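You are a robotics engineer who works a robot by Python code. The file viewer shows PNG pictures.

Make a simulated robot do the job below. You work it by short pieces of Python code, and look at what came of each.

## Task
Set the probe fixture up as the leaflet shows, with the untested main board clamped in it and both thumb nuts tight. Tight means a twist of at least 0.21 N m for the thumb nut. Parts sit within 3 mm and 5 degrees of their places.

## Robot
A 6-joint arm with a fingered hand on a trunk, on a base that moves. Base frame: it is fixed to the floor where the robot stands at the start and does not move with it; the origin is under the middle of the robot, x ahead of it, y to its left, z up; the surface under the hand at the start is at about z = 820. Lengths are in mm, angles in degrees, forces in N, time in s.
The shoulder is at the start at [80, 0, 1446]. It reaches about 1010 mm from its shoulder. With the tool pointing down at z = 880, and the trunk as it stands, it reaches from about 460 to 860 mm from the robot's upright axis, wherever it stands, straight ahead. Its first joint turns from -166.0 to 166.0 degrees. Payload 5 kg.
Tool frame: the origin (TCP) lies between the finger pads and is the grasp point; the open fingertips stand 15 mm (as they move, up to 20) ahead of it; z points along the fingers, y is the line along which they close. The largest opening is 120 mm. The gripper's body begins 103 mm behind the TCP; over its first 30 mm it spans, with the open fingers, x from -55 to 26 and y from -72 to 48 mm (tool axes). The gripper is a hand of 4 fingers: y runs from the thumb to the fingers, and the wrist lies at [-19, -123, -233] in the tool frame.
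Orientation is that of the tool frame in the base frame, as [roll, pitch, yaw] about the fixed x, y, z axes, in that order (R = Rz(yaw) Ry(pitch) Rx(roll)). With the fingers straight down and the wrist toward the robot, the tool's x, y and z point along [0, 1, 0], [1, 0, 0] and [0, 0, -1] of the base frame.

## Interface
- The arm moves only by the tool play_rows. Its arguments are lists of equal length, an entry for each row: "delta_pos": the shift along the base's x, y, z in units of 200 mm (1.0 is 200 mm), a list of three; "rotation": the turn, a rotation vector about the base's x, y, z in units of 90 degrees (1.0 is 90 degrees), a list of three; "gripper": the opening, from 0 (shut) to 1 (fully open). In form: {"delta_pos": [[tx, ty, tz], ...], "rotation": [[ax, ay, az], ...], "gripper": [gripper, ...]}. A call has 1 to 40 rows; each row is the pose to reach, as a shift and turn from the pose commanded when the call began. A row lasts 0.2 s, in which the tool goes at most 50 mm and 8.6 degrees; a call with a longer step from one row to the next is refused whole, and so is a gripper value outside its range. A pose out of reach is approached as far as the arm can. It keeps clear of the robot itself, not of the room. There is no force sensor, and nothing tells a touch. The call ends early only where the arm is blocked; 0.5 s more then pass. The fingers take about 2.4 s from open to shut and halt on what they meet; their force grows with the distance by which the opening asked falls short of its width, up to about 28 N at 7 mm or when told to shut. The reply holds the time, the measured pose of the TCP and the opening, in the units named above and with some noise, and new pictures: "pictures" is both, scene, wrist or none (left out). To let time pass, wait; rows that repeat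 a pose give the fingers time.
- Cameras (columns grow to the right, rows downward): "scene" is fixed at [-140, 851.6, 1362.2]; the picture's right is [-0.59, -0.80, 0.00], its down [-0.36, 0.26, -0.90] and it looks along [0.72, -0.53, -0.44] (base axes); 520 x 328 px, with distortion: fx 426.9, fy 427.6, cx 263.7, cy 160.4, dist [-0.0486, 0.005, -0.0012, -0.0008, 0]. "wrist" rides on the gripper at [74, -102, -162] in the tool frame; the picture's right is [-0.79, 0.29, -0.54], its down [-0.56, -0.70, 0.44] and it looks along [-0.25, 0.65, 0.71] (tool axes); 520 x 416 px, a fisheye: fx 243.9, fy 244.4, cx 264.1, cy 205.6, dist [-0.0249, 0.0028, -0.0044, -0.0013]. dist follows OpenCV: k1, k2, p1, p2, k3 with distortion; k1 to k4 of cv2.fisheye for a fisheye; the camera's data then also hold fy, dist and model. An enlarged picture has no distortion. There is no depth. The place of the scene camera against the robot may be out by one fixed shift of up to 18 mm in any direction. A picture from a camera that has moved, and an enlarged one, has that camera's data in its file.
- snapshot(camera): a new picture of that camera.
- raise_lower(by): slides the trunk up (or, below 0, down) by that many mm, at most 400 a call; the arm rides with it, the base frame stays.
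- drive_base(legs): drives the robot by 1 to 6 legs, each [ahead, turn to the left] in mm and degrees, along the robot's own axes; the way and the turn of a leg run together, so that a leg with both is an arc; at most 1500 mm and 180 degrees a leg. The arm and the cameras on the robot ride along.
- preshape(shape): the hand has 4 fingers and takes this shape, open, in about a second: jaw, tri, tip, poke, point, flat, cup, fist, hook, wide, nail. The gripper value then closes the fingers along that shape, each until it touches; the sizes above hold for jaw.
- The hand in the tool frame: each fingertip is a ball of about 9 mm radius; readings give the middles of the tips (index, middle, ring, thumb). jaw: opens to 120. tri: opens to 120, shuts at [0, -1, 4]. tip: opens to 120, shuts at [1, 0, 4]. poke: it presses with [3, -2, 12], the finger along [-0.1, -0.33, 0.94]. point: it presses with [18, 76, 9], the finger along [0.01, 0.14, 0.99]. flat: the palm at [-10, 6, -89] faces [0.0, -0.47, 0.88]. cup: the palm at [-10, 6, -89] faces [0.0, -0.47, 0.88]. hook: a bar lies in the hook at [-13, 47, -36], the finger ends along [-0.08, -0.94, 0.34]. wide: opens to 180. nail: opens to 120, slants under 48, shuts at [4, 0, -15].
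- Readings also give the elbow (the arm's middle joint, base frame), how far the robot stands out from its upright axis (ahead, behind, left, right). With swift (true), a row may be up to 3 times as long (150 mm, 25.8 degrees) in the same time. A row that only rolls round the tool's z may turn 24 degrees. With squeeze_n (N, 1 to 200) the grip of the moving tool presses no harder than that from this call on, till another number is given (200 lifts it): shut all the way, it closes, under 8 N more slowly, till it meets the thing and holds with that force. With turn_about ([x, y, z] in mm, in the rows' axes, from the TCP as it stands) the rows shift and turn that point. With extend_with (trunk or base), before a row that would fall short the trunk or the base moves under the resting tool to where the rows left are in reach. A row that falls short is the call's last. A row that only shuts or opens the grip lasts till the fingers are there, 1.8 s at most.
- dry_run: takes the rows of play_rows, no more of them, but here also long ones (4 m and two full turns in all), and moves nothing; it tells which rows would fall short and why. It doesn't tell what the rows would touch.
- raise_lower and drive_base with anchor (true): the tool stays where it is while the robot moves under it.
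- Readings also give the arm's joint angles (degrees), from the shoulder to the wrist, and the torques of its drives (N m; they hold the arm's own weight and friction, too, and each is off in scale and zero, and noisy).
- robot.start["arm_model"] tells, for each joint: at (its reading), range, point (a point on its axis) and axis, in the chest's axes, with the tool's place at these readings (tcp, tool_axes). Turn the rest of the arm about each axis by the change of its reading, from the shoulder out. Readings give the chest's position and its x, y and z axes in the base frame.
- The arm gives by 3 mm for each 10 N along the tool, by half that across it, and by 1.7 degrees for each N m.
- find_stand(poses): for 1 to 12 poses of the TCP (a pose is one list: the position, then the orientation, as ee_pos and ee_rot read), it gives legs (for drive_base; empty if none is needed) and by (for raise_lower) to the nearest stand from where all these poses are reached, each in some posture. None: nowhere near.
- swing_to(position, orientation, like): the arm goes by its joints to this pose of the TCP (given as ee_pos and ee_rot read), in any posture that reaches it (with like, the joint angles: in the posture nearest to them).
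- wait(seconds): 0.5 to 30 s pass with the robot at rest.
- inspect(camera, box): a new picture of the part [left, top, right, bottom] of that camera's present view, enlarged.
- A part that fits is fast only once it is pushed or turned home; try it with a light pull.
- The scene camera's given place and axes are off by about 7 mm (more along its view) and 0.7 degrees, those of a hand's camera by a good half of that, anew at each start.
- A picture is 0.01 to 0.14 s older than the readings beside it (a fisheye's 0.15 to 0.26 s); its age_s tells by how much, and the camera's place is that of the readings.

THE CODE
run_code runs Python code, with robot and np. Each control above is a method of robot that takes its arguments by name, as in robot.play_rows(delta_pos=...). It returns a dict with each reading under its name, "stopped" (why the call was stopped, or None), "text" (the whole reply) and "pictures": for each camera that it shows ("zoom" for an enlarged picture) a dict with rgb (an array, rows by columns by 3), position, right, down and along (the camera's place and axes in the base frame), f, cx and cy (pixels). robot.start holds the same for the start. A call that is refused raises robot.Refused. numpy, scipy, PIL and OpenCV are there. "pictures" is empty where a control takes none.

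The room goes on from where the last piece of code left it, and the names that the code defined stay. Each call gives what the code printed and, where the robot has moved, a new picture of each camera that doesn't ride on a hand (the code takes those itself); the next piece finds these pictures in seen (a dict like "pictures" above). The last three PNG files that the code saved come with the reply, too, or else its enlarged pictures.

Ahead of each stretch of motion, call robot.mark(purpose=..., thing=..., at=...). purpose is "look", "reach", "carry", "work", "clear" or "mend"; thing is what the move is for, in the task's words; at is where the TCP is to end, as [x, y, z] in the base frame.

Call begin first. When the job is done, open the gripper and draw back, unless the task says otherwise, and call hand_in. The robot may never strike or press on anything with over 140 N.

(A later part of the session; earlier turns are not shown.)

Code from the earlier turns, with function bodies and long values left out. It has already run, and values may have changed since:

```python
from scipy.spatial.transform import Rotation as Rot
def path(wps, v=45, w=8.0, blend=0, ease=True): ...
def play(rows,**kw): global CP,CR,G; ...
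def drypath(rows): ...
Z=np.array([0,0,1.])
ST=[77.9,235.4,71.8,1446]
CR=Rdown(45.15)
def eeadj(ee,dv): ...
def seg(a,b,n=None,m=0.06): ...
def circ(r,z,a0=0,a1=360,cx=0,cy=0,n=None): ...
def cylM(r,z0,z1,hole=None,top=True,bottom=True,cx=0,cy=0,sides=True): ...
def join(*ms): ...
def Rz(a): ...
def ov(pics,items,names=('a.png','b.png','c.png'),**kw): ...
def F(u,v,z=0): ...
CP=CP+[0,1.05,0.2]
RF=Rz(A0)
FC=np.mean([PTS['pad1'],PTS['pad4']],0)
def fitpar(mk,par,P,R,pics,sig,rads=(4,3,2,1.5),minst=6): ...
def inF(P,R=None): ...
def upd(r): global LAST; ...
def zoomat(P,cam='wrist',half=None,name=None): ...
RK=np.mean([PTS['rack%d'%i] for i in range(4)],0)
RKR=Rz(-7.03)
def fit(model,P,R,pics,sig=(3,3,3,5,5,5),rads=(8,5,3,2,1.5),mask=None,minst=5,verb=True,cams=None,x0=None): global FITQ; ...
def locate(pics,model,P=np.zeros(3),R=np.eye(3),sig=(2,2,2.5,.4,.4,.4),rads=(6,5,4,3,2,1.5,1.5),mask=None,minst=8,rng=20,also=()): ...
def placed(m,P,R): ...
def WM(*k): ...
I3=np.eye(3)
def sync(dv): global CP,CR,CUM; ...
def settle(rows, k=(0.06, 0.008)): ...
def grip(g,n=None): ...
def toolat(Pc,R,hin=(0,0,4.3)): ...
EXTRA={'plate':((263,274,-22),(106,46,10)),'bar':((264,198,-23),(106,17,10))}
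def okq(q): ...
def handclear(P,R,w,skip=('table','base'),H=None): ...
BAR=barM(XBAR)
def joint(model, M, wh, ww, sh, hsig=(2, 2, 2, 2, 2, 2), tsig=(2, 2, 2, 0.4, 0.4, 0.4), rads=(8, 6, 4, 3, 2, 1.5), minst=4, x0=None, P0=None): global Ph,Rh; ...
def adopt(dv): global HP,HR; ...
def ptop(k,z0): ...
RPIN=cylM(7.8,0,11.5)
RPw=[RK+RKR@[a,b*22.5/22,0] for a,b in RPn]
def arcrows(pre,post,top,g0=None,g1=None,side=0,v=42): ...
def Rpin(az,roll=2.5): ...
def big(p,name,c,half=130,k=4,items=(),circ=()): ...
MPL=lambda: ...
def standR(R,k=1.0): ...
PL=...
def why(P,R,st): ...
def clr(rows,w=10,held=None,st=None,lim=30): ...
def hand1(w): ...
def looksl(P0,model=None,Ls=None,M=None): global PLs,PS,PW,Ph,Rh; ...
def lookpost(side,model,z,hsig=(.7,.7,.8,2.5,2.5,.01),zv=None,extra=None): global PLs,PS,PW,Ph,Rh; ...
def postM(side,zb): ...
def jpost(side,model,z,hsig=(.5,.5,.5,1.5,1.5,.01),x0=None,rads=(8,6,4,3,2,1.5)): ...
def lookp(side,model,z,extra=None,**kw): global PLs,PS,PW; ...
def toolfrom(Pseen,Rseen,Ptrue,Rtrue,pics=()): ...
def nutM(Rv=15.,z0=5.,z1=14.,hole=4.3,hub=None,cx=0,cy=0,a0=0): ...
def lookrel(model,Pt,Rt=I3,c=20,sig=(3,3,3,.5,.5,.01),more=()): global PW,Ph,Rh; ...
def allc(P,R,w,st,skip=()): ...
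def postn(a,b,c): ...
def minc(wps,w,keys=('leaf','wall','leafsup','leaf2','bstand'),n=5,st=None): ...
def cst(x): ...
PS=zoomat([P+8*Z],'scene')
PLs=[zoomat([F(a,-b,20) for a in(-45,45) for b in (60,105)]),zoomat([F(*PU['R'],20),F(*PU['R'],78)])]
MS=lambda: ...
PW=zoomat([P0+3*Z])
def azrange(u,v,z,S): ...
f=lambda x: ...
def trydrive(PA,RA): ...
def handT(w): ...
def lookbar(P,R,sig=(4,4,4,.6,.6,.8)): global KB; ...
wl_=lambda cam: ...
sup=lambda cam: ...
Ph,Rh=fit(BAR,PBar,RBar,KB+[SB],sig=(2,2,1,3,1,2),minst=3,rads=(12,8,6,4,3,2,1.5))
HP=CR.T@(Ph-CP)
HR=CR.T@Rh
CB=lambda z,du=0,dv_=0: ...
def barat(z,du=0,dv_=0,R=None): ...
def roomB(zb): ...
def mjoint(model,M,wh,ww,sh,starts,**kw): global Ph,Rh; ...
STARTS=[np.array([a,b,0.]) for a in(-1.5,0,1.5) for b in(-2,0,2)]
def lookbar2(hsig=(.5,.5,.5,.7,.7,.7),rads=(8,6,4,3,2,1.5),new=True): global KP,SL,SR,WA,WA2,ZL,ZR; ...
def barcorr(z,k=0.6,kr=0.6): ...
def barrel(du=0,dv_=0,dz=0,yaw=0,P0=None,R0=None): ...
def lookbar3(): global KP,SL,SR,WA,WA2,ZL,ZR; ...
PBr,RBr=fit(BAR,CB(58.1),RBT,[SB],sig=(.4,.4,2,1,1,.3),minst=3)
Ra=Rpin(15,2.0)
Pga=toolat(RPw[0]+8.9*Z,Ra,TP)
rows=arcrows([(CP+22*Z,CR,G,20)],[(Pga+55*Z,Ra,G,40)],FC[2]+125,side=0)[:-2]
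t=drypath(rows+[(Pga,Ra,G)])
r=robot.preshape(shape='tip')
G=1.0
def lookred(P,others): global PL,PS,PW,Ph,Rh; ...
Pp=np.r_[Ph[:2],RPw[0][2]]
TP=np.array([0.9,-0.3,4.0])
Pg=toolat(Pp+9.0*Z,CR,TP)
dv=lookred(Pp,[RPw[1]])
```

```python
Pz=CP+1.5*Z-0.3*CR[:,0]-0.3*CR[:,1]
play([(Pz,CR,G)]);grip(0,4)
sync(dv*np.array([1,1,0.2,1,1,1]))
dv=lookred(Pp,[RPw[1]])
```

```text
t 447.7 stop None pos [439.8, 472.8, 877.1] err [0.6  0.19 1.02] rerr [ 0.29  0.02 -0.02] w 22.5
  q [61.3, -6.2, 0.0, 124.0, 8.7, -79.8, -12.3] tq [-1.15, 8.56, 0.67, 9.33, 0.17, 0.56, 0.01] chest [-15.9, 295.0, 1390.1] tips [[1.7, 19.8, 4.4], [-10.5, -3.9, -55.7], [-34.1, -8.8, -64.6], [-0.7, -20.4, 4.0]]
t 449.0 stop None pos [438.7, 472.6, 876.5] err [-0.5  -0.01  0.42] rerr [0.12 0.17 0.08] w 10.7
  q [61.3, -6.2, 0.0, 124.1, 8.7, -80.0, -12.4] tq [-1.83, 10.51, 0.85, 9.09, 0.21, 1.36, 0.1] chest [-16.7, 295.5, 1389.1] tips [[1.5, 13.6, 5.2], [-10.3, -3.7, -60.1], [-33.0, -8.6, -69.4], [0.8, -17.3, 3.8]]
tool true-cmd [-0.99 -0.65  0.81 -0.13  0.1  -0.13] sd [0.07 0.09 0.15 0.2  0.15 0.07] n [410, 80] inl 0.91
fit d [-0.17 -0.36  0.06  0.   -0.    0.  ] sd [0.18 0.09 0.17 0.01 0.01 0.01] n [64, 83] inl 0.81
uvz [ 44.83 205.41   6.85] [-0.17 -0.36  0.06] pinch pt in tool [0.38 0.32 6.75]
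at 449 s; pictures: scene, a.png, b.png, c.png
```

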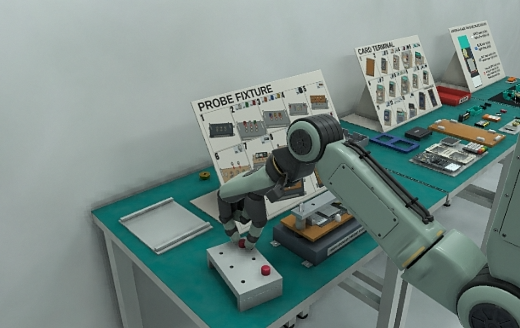

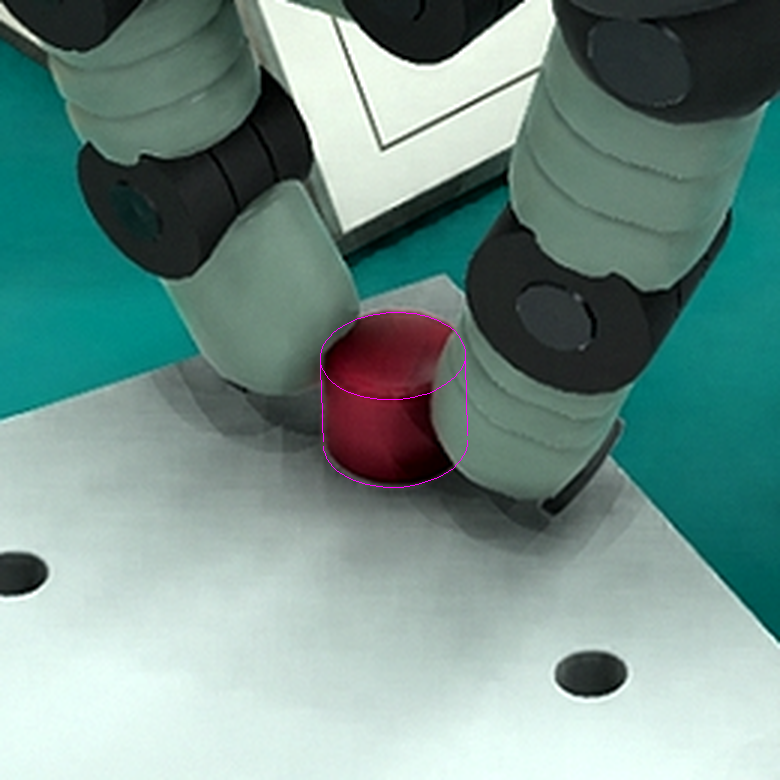

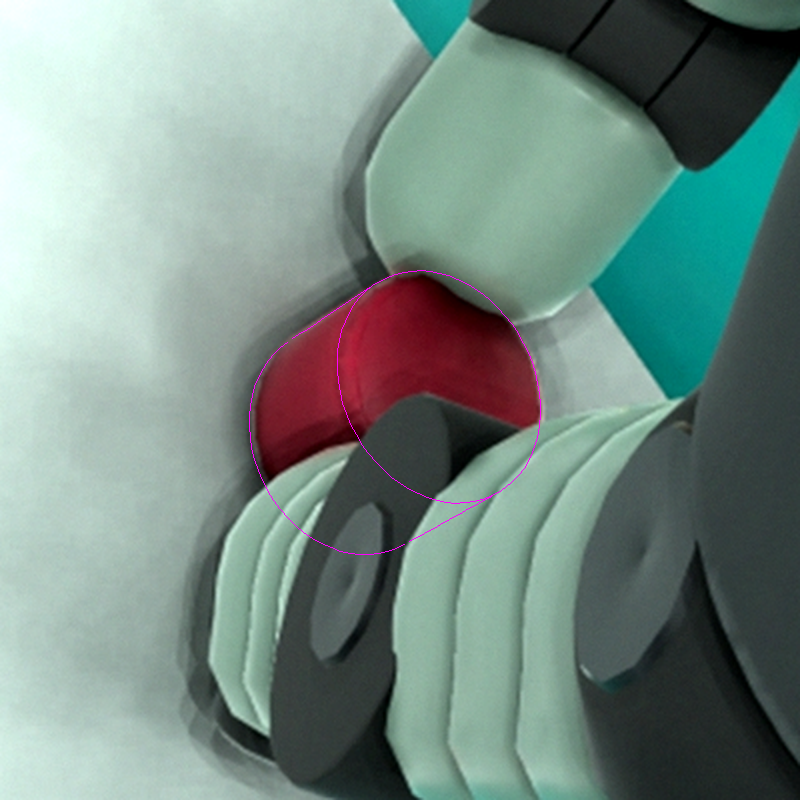

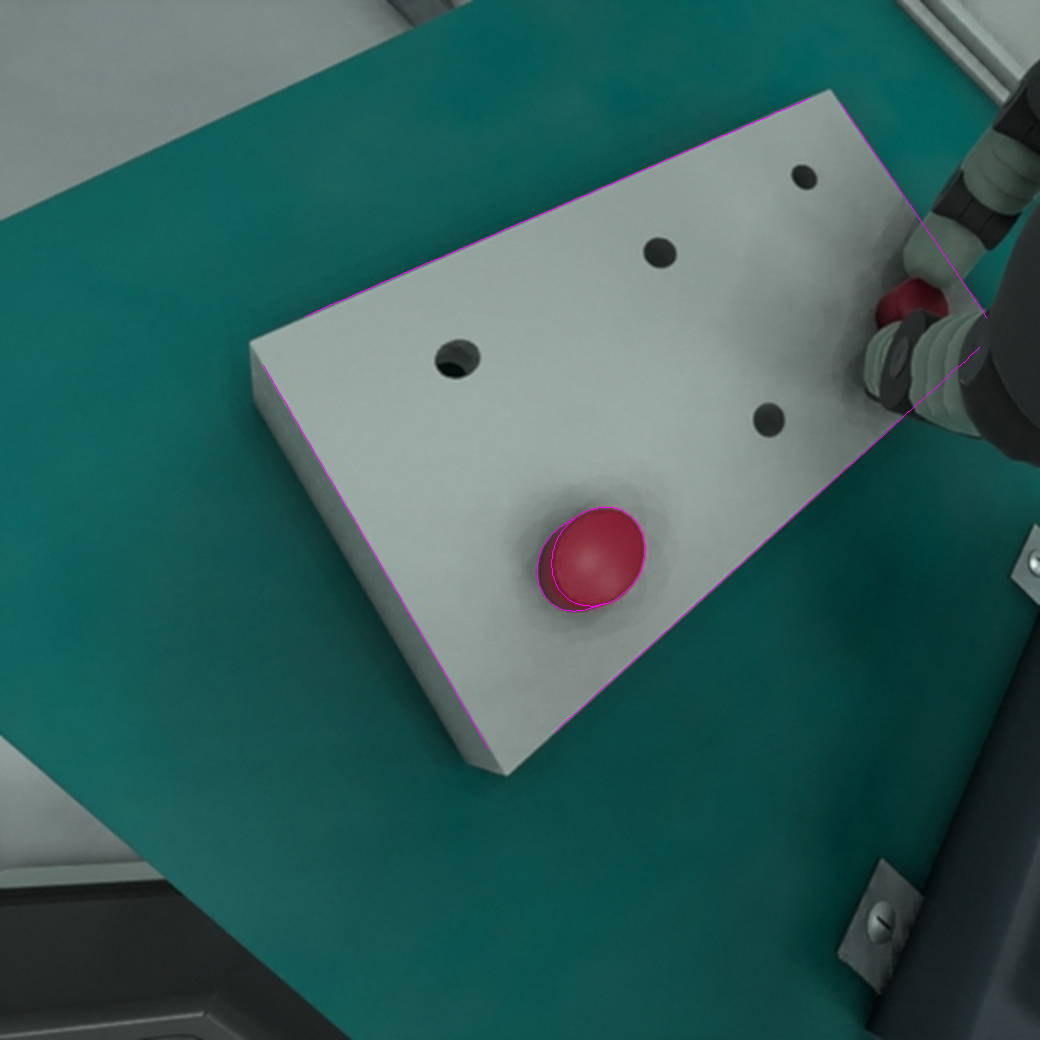

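```python
Rh=I3;Ph=np.r_[Pp[:2]*0.5+Ph[:2]*0.5,Pp[2]];adopt(dv);print(HP)
robot.mark(purpose='carry',thing='first red push pin',at=[float(x) for x in F(0,-56,75)])
play(settle([(CP+z*Z,CR,0) for z in(2,6,11,15)]))
RPS=join(RPIN,cylM(3.0,-12,-1,top=False,bottom=False))
P=CP+CR@HP;PS=zoomat([P],'scene');PW=zoomat([P]);PL=zoomat([RK+RKR@[a,b,0] for a in(-70,70) for b in(-42,42)])
MR=lambda o:join(WM('rack'),*[placed(RPIN,p,I3) for p in o])
dv=joint(RPS,MR([RPw[1]]),[PW],[PL],[PS],hsig=(1,1,1,3,3,.01),rads=(10,8,6,4,3,2,1.5),minst=3)
big(PS,'a.png',P,130,3,[(RPS,Ph,Rh)]);big(PW,'b.png',P,200,2,[(RPS,Ph,Rh)])
```

```text
[ 0.55  0.19 15.71]
t 450.3 stop None pos [438.7, 471.9, 890.3] err [-0.05 -1.05 -1.98] rerr [ 0.24 -0.18 -0.11] w 9.0
  q [61.4, -5.6, 0.0, 125.8, 8.7, -82.1, -12.1] tq [-1.41, 11.9, 0.6, 10.74, 0.43, 1.08, 0.14] chest [-15.7, 296.5, 1390.0] tips [[2.3, 15.0, 5.1], [-10.3, -3.9, -64.1], [-33.8, -7.4, -74.0], [-0.3, -16.6, 3.6]]
tool [ 0.46 -0.52 -1.89 -0.04 -0.1  -0.14] in hand [-0.2  -0.03 -0.38  0.94 -0.97 -0.  ] sd [0.1  0.16 0.24 0.24 0.19 0.09 0.19 0.26 0.4  1.25 0.99 0.01] n [81, 337, 100] inl 0.91
seen uvz [ 45.37 204.8   20.27] rot [-1.26  0.5  -6.02]
at 450 s; pictures: scene, a.png, b.png
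```

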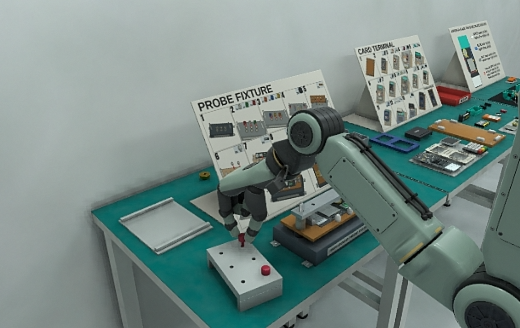

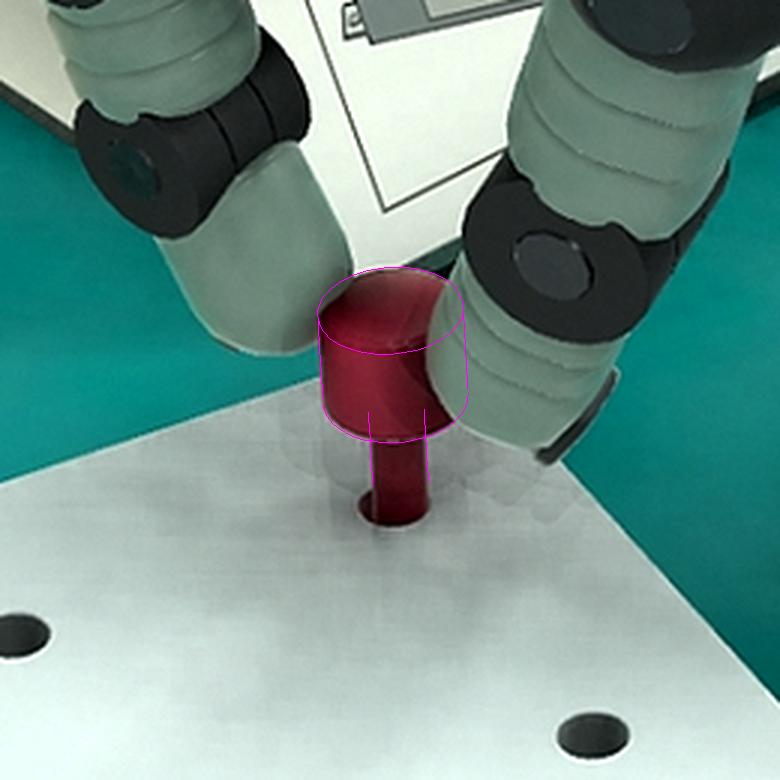

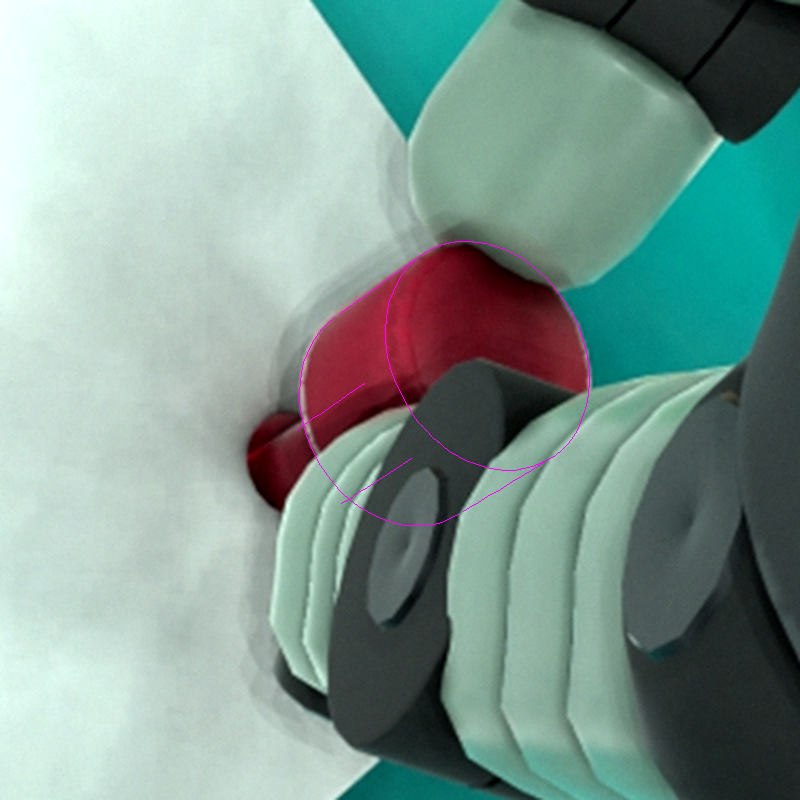

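```python
adopt(dv);EXTRA.pop('pin4')
HOL={'L':PBr+RBr@[55.9,0,0],'R':PBr+RBr@[-55.9,0,0]};print({k:inF(p) for k,p in HOL.items()})
Hr=np.array([np.r_[HP+HR@[0,0,h],r_] for h,r_ in ((5,9),(-10,3),(-22,3),(-35,3))])
Rr=Rz(-15)@standR(CR,0.5);Ht=HOL['R']
up=RPw[0]+[0.1,-0.3,0]-CR@HP
pre=[(up+28*Z,CR,0,12),(up+48*Z,CR,0,14)]
rows=arcrows(pre,[(Ht+58*Z-Rr@HP,Rr,0,25),(Ht+44*Z-Rr@HP,Rr,0,10)],FC[2]+158,side=25,v=38)
clr(rows,w=14,held=Hr,lim=25);t=drypath(rows+[(Ht-Rr@HP,Rr,0)]);print(len(rows),t,[tuple((RF.T@(r_[0]+r_[1]@HP-FC)).round().astype(int).tolist()) for r_ in rows])
```

```text
{'L': 'uvz [-0.06 55.81 58.24]', 'R': 'uvz [ -0.27 -55.99  58.26]'}
{'rack': (17.1, 0, 15), 'H:rack': (-20.9, 0, 3), 'H:table': (18.4, 0, 3), 'H:barF': (6.1, 15, 3)}
16 every row is in reach [(45, 205, 26), (45, 205, 38), (45, 205, 52), (50, 196, 80), (52, 172, 107), (50, 141, 125), (46, 106, 137), (40, 70, 143), (33, 35, 145), (24, -1, 142), (13, -34, 133), (1, -54, 118), (0, -56, 107), (0, -56, 103), (0, -56, 102), (0, -56, 102)]
at 450 s; pictures: scene
```

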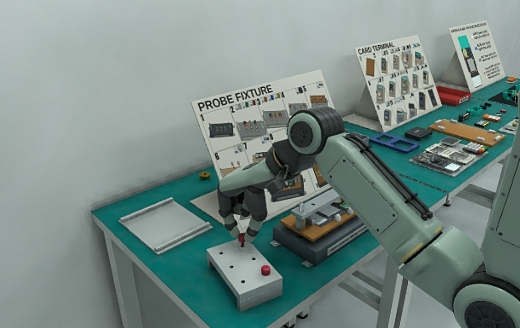

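```python
pre=[(up+28*Z,CR,0,12),(up+58*Z,CR,0,14)]
rows=arcrows(pre,[(Ht+58*Z-Rr@HP,Rr,0,25),(Ht+44*Z-Rr@HP,Rr,0,10)],FC[2]+158,side=25,v=38);play(rows)
P=CP+CR@HP;PS=zoomat([P-15*Z],'scene');PW=zoomat([P-15*Z])
MB=lambda:join(placed(BAR,PBr,RBr),placed(join(ptop('L',60),ptop('R',60)),FC,RF))
RPS=join(RPIN,cylM(3.0,-25,-1,top=False,bottom=False))
it=[(RPS,P,CR@HR),(MB(),np.zeros(3),I3)];big(PS,'a.png',P-15*Z,130,4,it);big(PW,'b.png',P-15*Z,200,2,it)
```

```text
t 453.8 stop None pos [419.9, 208.5, 971.0] err [-0.24  0.16 -1.36] rerr [ 0.44 -0.3   0.32] w 9.7
  q [103.9, 4.7, 0.0, 130.1, 26.1, -102.2, -28.3] tq [-2.0, 14.2, 0.89, 9.84, 0.73, 0.99, 0.13] chest [-15.6, 296.4, 1390.0] tips [[2.3, 15.0, 5.1], [-11.4, -3.7, -65.1], [-33.8, -7.4, -74.0], [0.8, -14.7, 3.8]]
at 454 s; pictures: scene, a.png, b.png
```

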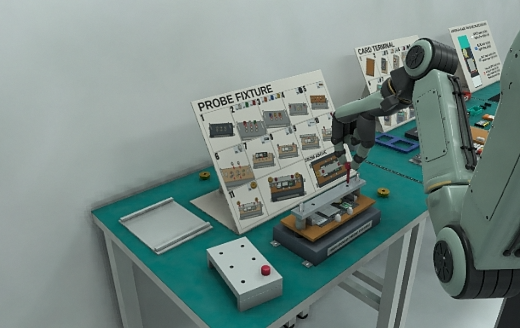

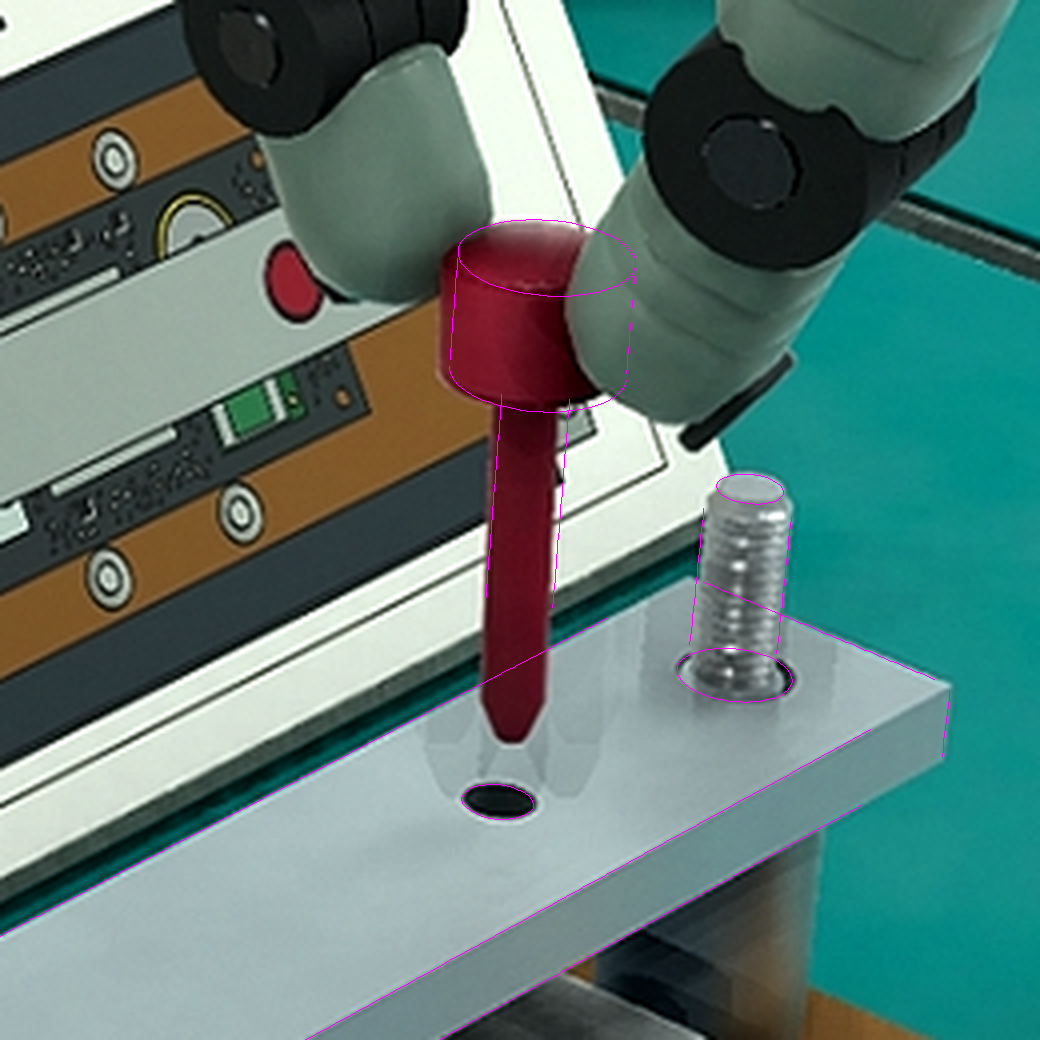

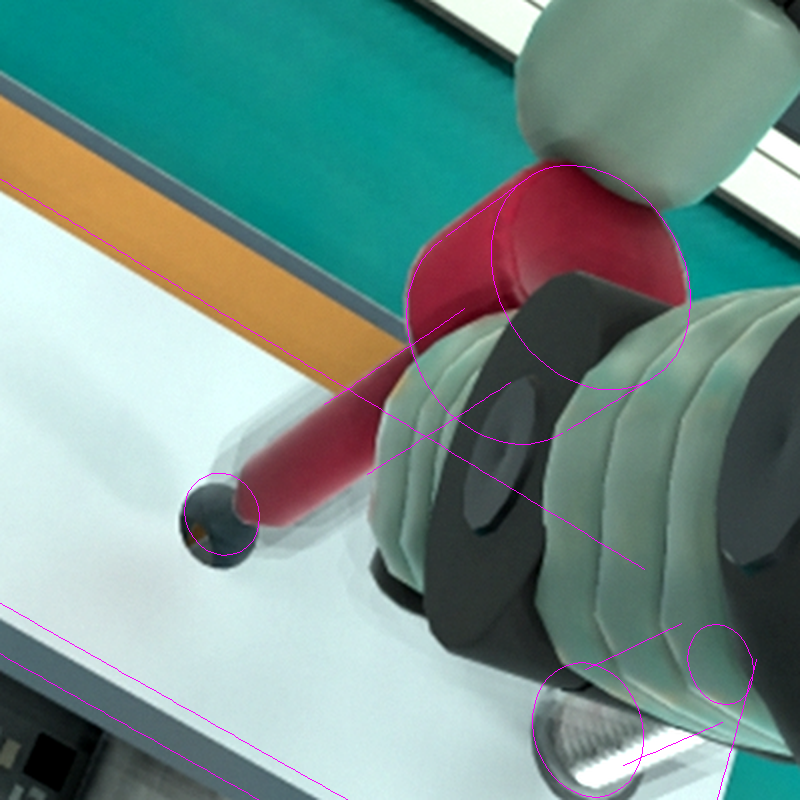

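```python
def redM(L=36.,r=2.95,tl=4.,rt=1.5,zmin=-99):
    def m(cam):
        out=RPIN(cam)+cylM(r,max(-L+tl,zmin),-3,top=False,bottom=False)(cam)
        if zmin<-L:
            a=np.arctan2(cam[1],cam[0])
            for s in(-1,1): b=a+s*np.pi/2;out.append(seg((r*np.cos(b),r*np.sin(b),-L+tl),(rt*np.cos(b),rt*np.sin(b),-L)))
            out.append(circ(rt,-L,np.degrees(a)-80,np.degrees(a)+80))
        return out
    return m
def lookrp(side,zmin=-99,hsig=(.6,.6,.6,2,2,.01),starts=None):
    global PS,PW,PLs
    s=1 if side=='L' else -1;P=CP+CR@HP;Ht=HOL[side];c=(P+Ht)/2+3*Z;model=redM(*RPAR,zmin=zmin)
    PS=zoomat([c],'scene');PW=zoomat([P+10*Z,Ht]);PLs=[zoomat([F(-15,105,58),F(15,105,58),F(0,92,78),F(0,50,58)]),zoomat([F(0,s*92,78),Ht,F(-15,s*56,50)]),zoomat([F(-45,-60,20),F(-45,60,20)])]
    M=join(MB(),lambda cam:[L for L in MPL()(cam) if (RF.T@(L.mean(0)-FC))[0]<-40])
    dv=mjoint(model,M,[PW],PLs+[PW],[PS],starts or STARTS,hsig=hsig,rads=(10,8,6,4,3,2,1.5),minst=3)
    print('tip',(RF.T@(Ph-RPAR[0]*Rh[:,2]-Ht)).round(2),'head',(RF.T@(Ph-Ht)).round(2),'axis',(RF.T@Rh[:,2]*57.3)[:2].round(1),'in hand',(eeadj((CP,CR),dv)[1].T@(Ph-eeadj((CP,CR),dv)[0])).round(2))
    it=[(model,Ph,Rh),(M,np.zeros(3),I3)];big(PS,'a.png',c,130,4,it);big(PW,'b.png',c,200,2,it);return dv
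RPAR=[36.,2.95,4.,1.5]
dv=lookrp('R',hsig=(1,1,1,3,3,.01))
par=fitpar(lambda x:redM(*x),RPAR,Ph,Rh,[PS,PW],[2,.3,1,.5],rads=(8,6,4,3,2,1.5),minst=3)
```

```text
[(11053, [1.8, -0.7, -1.3]), (11049, [1.8, -0.7, -1.3]), (11048, [1.8, -0.6, -1.3]), (11047, [1.8, -0.7, -1.3]), (11042, [1.8, -0.7, -1.3])]
tool [ 1.78 -0.66 -1.26  0.39  0.08  0.24] seen uvz [  0.92 -56.02 101.73] rot [ -0.16   3.64 -20.7 ]
tip [-1.06  0.28  7.54] head [ 1.2  -0.03 43.47] axis [ 3.6 -0.5] in hand [ 1.05 -0.3  14.6 ]
[36.25  2.85  3.38  1.45] inl 0.7780748663101604
at 454 s; pictures: a.png, b.png
```

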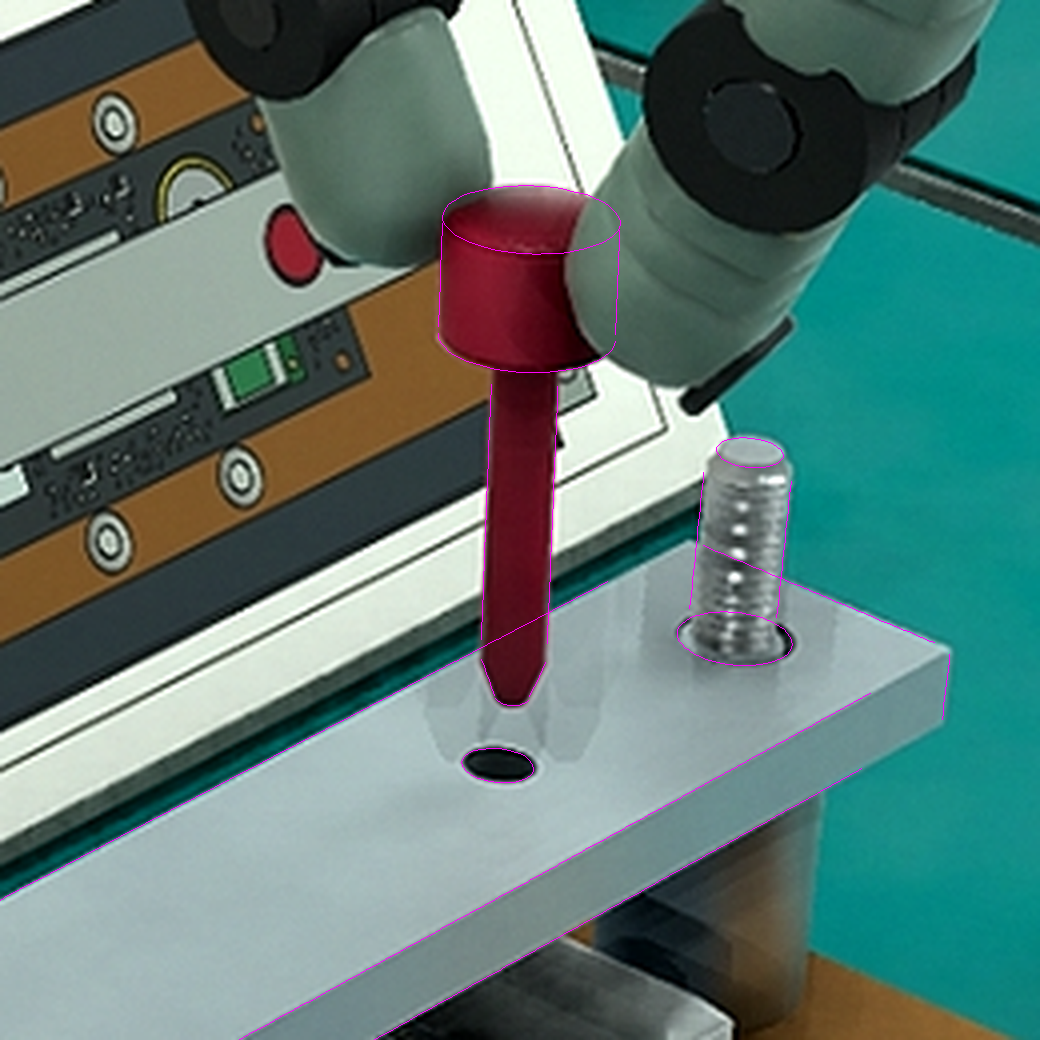

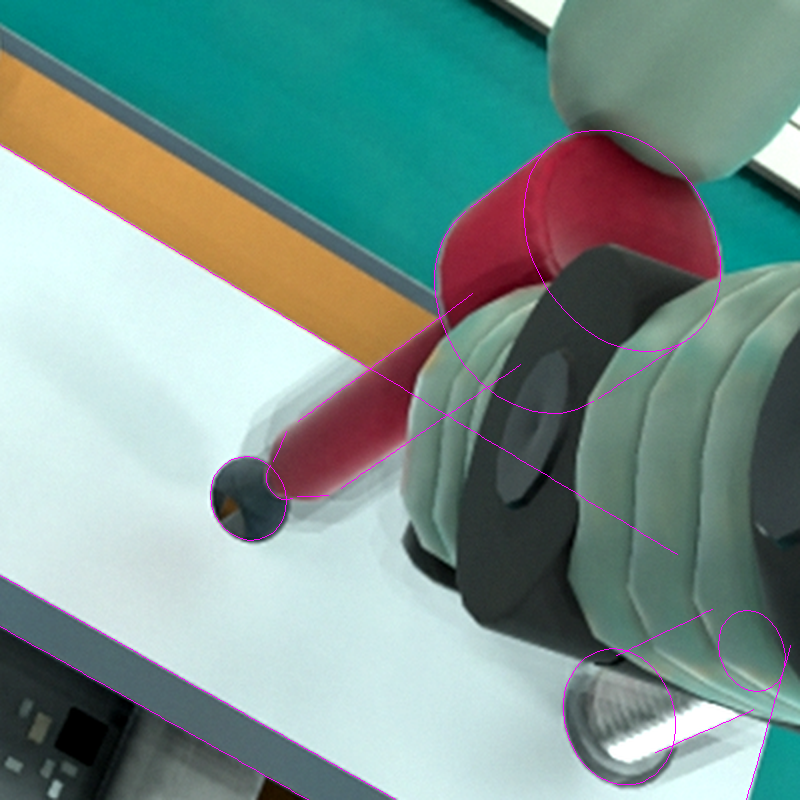

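```python
RPAR=[36.3,2.87,3.5,1.45];adopt(dv);R1=standR(CR,0.9)
def rtip(side,z,R=None,d=(0,0)): R=CR if R is None else R;return (HOL[side]+RF@[d[0],d[1],z]-R@(HP+HR@[0,0,-RPAR[0]]),R,0)
Rm=Rot.from_rotvec(0.6*Rot.from_matrix(R1@CR.T).as_rotvec()).as_matrix()@CR
play(settle([rtip('R',5.5,Rm,(-0.5,0.1)),rtip('R',3,R1,(-0.2,0)),rtip('R',1.3,R1,(-0.2,0))]))
dv=lookrp('R')
```

```text
t 454.9 stop None pos [418.5, 207.9, 965.4] err [-1.42  0.31  0.19] rerr [-0.11 -0.27  0.05] w 8.1
  q [105.3, 1.7, 0.0, 130.7, 28.0, -97.4, -30.5] tq [-1.75, 12.99, 0.91, 9.6, 0.83, 1.07, 0.15] chest [-15.7, 296.5, 1390.0] tips [[2.3, 15.0, 5.1], [-11.4, -3.7, -65.1], [-33.8, -7.4, -74.0], [0.0, -14.6, 4.5]]
[(10587, [0.4, -0.0, -0.6]), (10580, [0.4, -0.0, -0.6]), (10580, [0.4, -0.0, -0.6]), (10574, [0.4, -0.0, -0.6]), (10572, [0.4, -0.0, -0.6])]
tool [ 0.38 -0.04 -0.58 -0.07 -0.1   0.06] seen uvz [  0.3  -56.26  94.85] rot [  0.34  -1.64 -20.64]
tip [ 1.64 -0.25  0.3 ] head [ 0.58 -0.27 36.59] axis [-1.7 -0. ] in hand [ 0.9  -0.2  15.05]
at 455 s; pictures: scene, a.png, b.png
```

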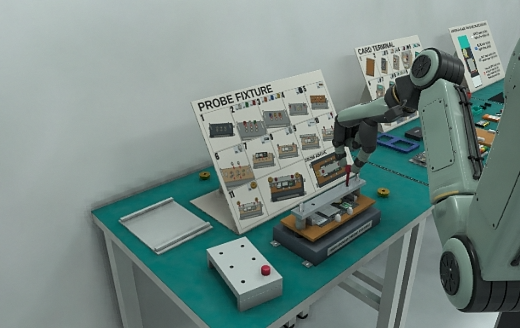

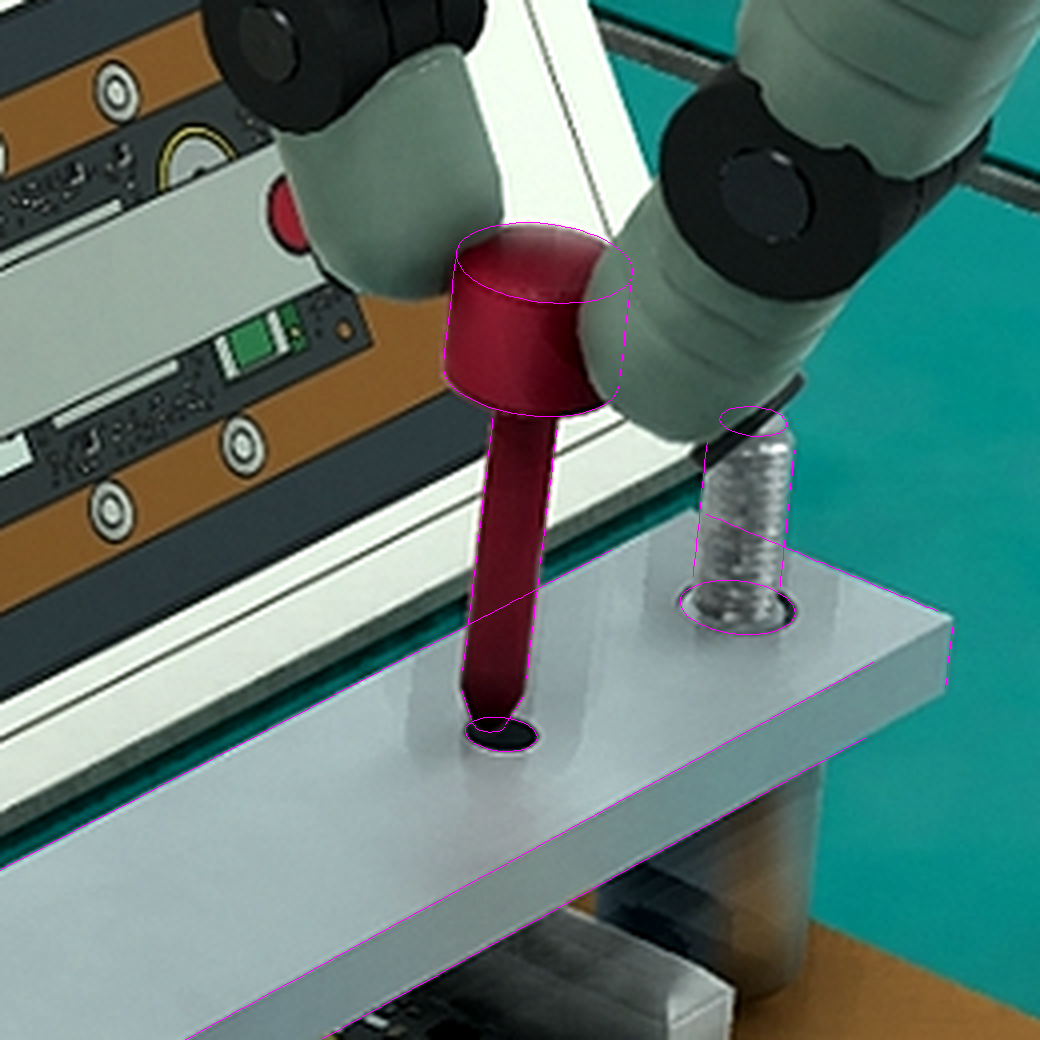

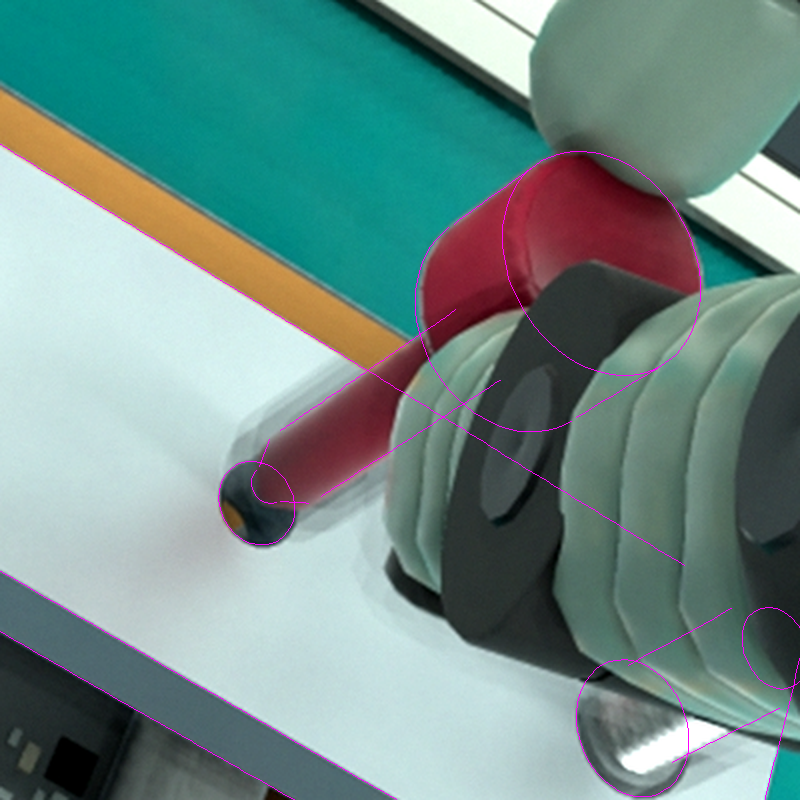

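```python
adopt(dv)
rows=settle([rtip('R',0.5,d=(0.7,-0.1)),rtip('R',-0.7,d=(0.4,0)),rtip('R',-3,d=(0.4,0)),rtip('R',-7,d=(0.5,0))]);play(rows)
dv=lookrp('R',zmin=-28)
```

```text
t 456.2 stop None pos [417.5, 207.6, 959.0] err [-1.65 -0.08  1.67] rerr [-0.05 -0.17 -0.01] w 8.0
  q [105.6, 0.9, 0.0, 130.3, 28.1, -96.4, -31.2] tq [-1.93, 13.6, 0.81, 10.05, 0.85, 1.01, 0.19] chest [-15.6, 296.4, 1390.0] tips [[2.3, 15.0, 5.1], [-11.4, -3.7, -65.1], [-33.8, -7.4, -74.0], [0.0, -14.6, 4.5]]
[(9816, [-1.1, -0.3, 0.4]), (9816, [-1.0, -0.4, 0.5]), (9815, [-1.0, -0.4, 0.5]), (9814, [-1.0, -0.4, 0.5]), (9660, [-1.2, -0.3, 0.7])]
tool [-1.12 -0.32  0.44 -0.08 -0.21 -0.07] seen uvz [ -1.5  -56.51  88.1 ] rot [  0.13  -1.36 -20.71]
tip [-0.37 -0.59 -6.45] head [-1.23 -0.52 29.84] axis [-1.4  0.1] in hand [ 0.64  0.24 14.97]
at 456 s; pictures: scene, a.png, b.png
```

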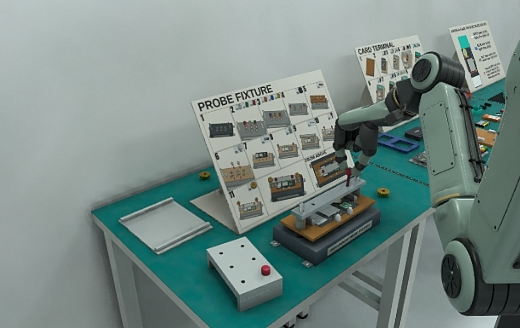

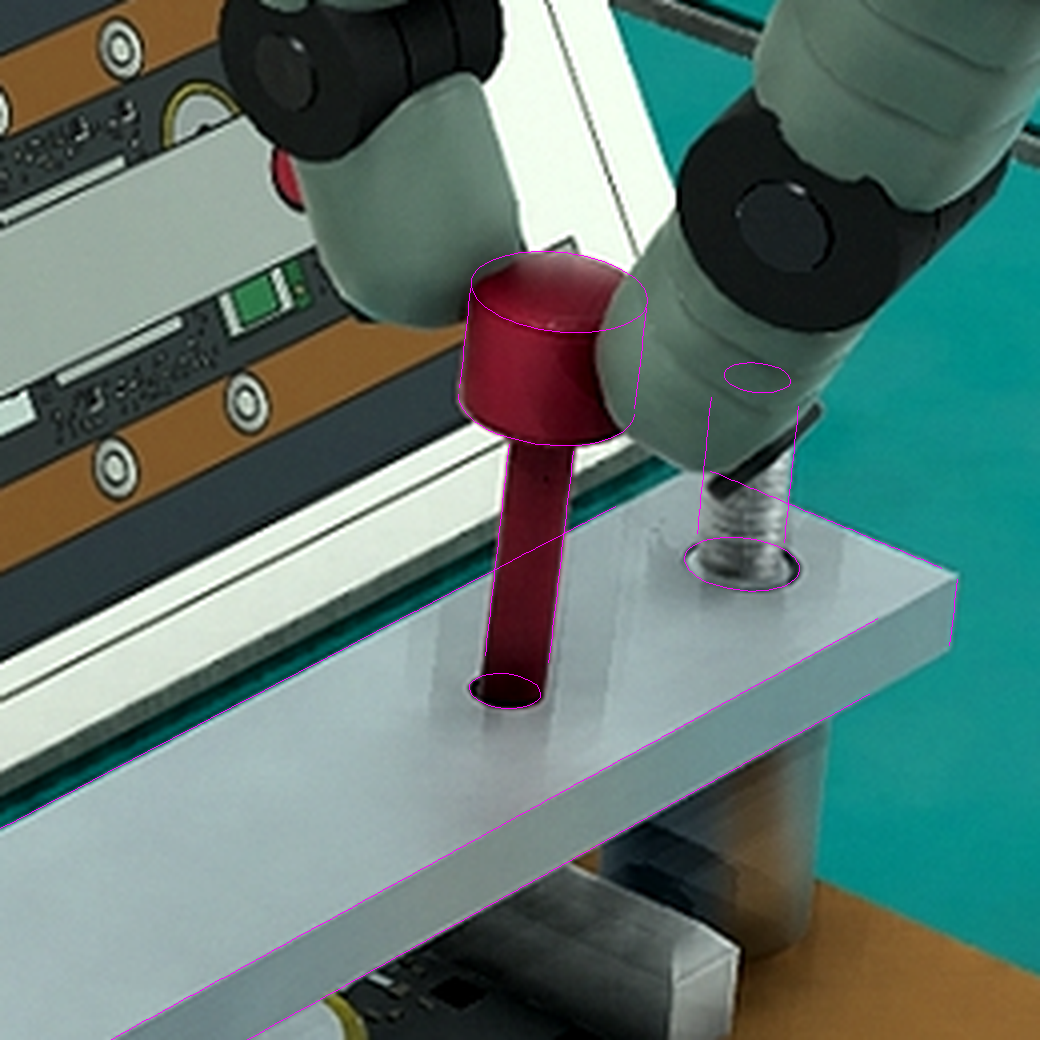

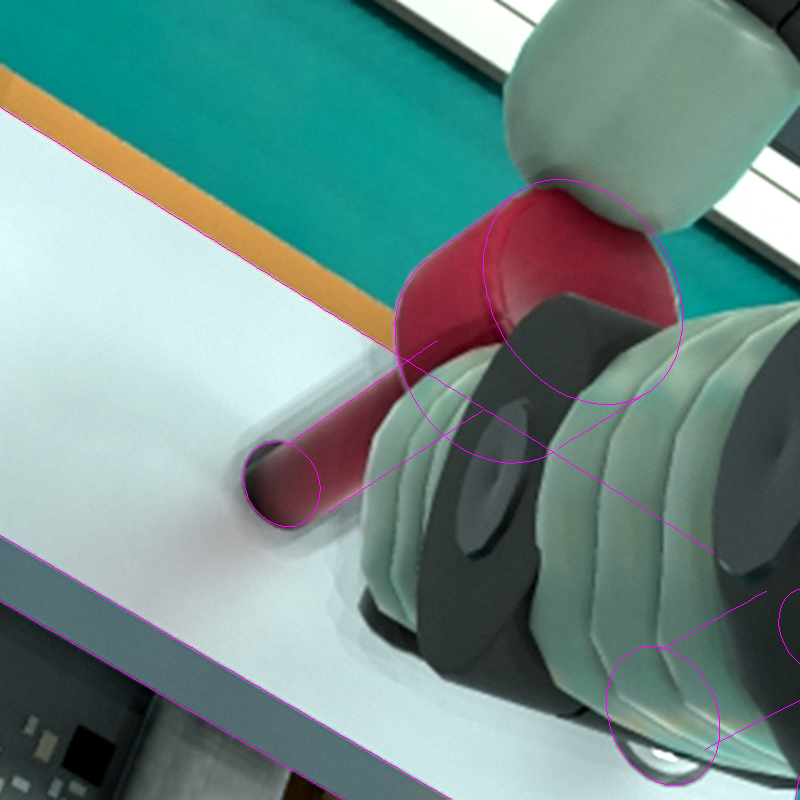

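```python
adopt(dv)
def rhead(side,z,d=(0,0),R=None): R=CR if R is None else R;return (HOL[side]+RF@[d[0],d[1],z]-R@HP,R,0)
rows=settle([rhead('R',z,d) for z,d in ((26,(-0.7,-0.3)),(20,(-0.3,-0.1)),(13,(-0.2,-0.1)),(7,(-0.2,-0.1)),(2.5,(-0.2,-0.1)))]);play(rows)
_redM=redM
def lookhead(side):
    global PS,PW,PLs
    s=1 if side=='L' else -1;Ht=HOL[side];c=Ht+5*Z
    PS=zoomat([c-10*Z],'scene');PW=zoomat([c]);PLs=[zoomat([F(-15,105,58),F(15,105,58),F(0,92,78),F(0,50,58)]),zoomat([F(-15,20,58),F(15,-20,58)]),zoomat([F(-45,-60,20),F(-45,60,20)])]
    M=join(MB(),lambda cam:[L for L in MPL()(cam) if (RF.T@(L.mean(0)-FC))[0]<-40])
    dv=mjoint(RPIN,M,[PW],PLs,[PS],STARTS,hsig=(1,1,1.5,1,1,.01),rads=(10,8,6,4,3,2,1.5),minst=3);print('head',(RF.T@(Ph-Ht)).round(2))
    it=[(RPIN,Ph,Rh),(M,np.zeros(3),I3)];big(PS,'a.png',c-10*Z,130,4,it);big(PW,'b.png',c,200,2,it);return dv
dv=lookhead('R')
```

```text
t 457.8 stop None pos [419.0, 207.6, 932.3] err [-0.01 -0.28  1.88] rerr [0.03 0.04 0.06] w 8.0
  q [105.4, -1.2, 0.0, 127.2, 27.8, -91.8, -33.5] tq [-2.06, 13.36, 0.72, 10.54, 0.83, 1.07, 0.19] chest [-15.7, 296.5, 1390.0] tips [[2.3, 15.0, 5.1], [-11.4, -3.7, -65.1], [-33.8, -7.4, -74.0], [0.0, -14.6, 4.5]]
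[(7328, [0.7, -0.8, -0.1]), (7326, [0.6, -0.8, -0.1]), (7320, [0.6, -0.8, -0.1]), (7319, [0.6, -0.8, -0.1]), (6594, [0.4, 1.7, -0.1])]
tool [ 0.65 -0.82 -0.09  0.14  0.04 -0.03] seen uvz [ -0.18 -56.34  60.81] rot [  0.49  -1.33 -20.72]
head [ 0.09 -0.35  2.55]
at 458 s; pictures: scene, a.png, b.png
```

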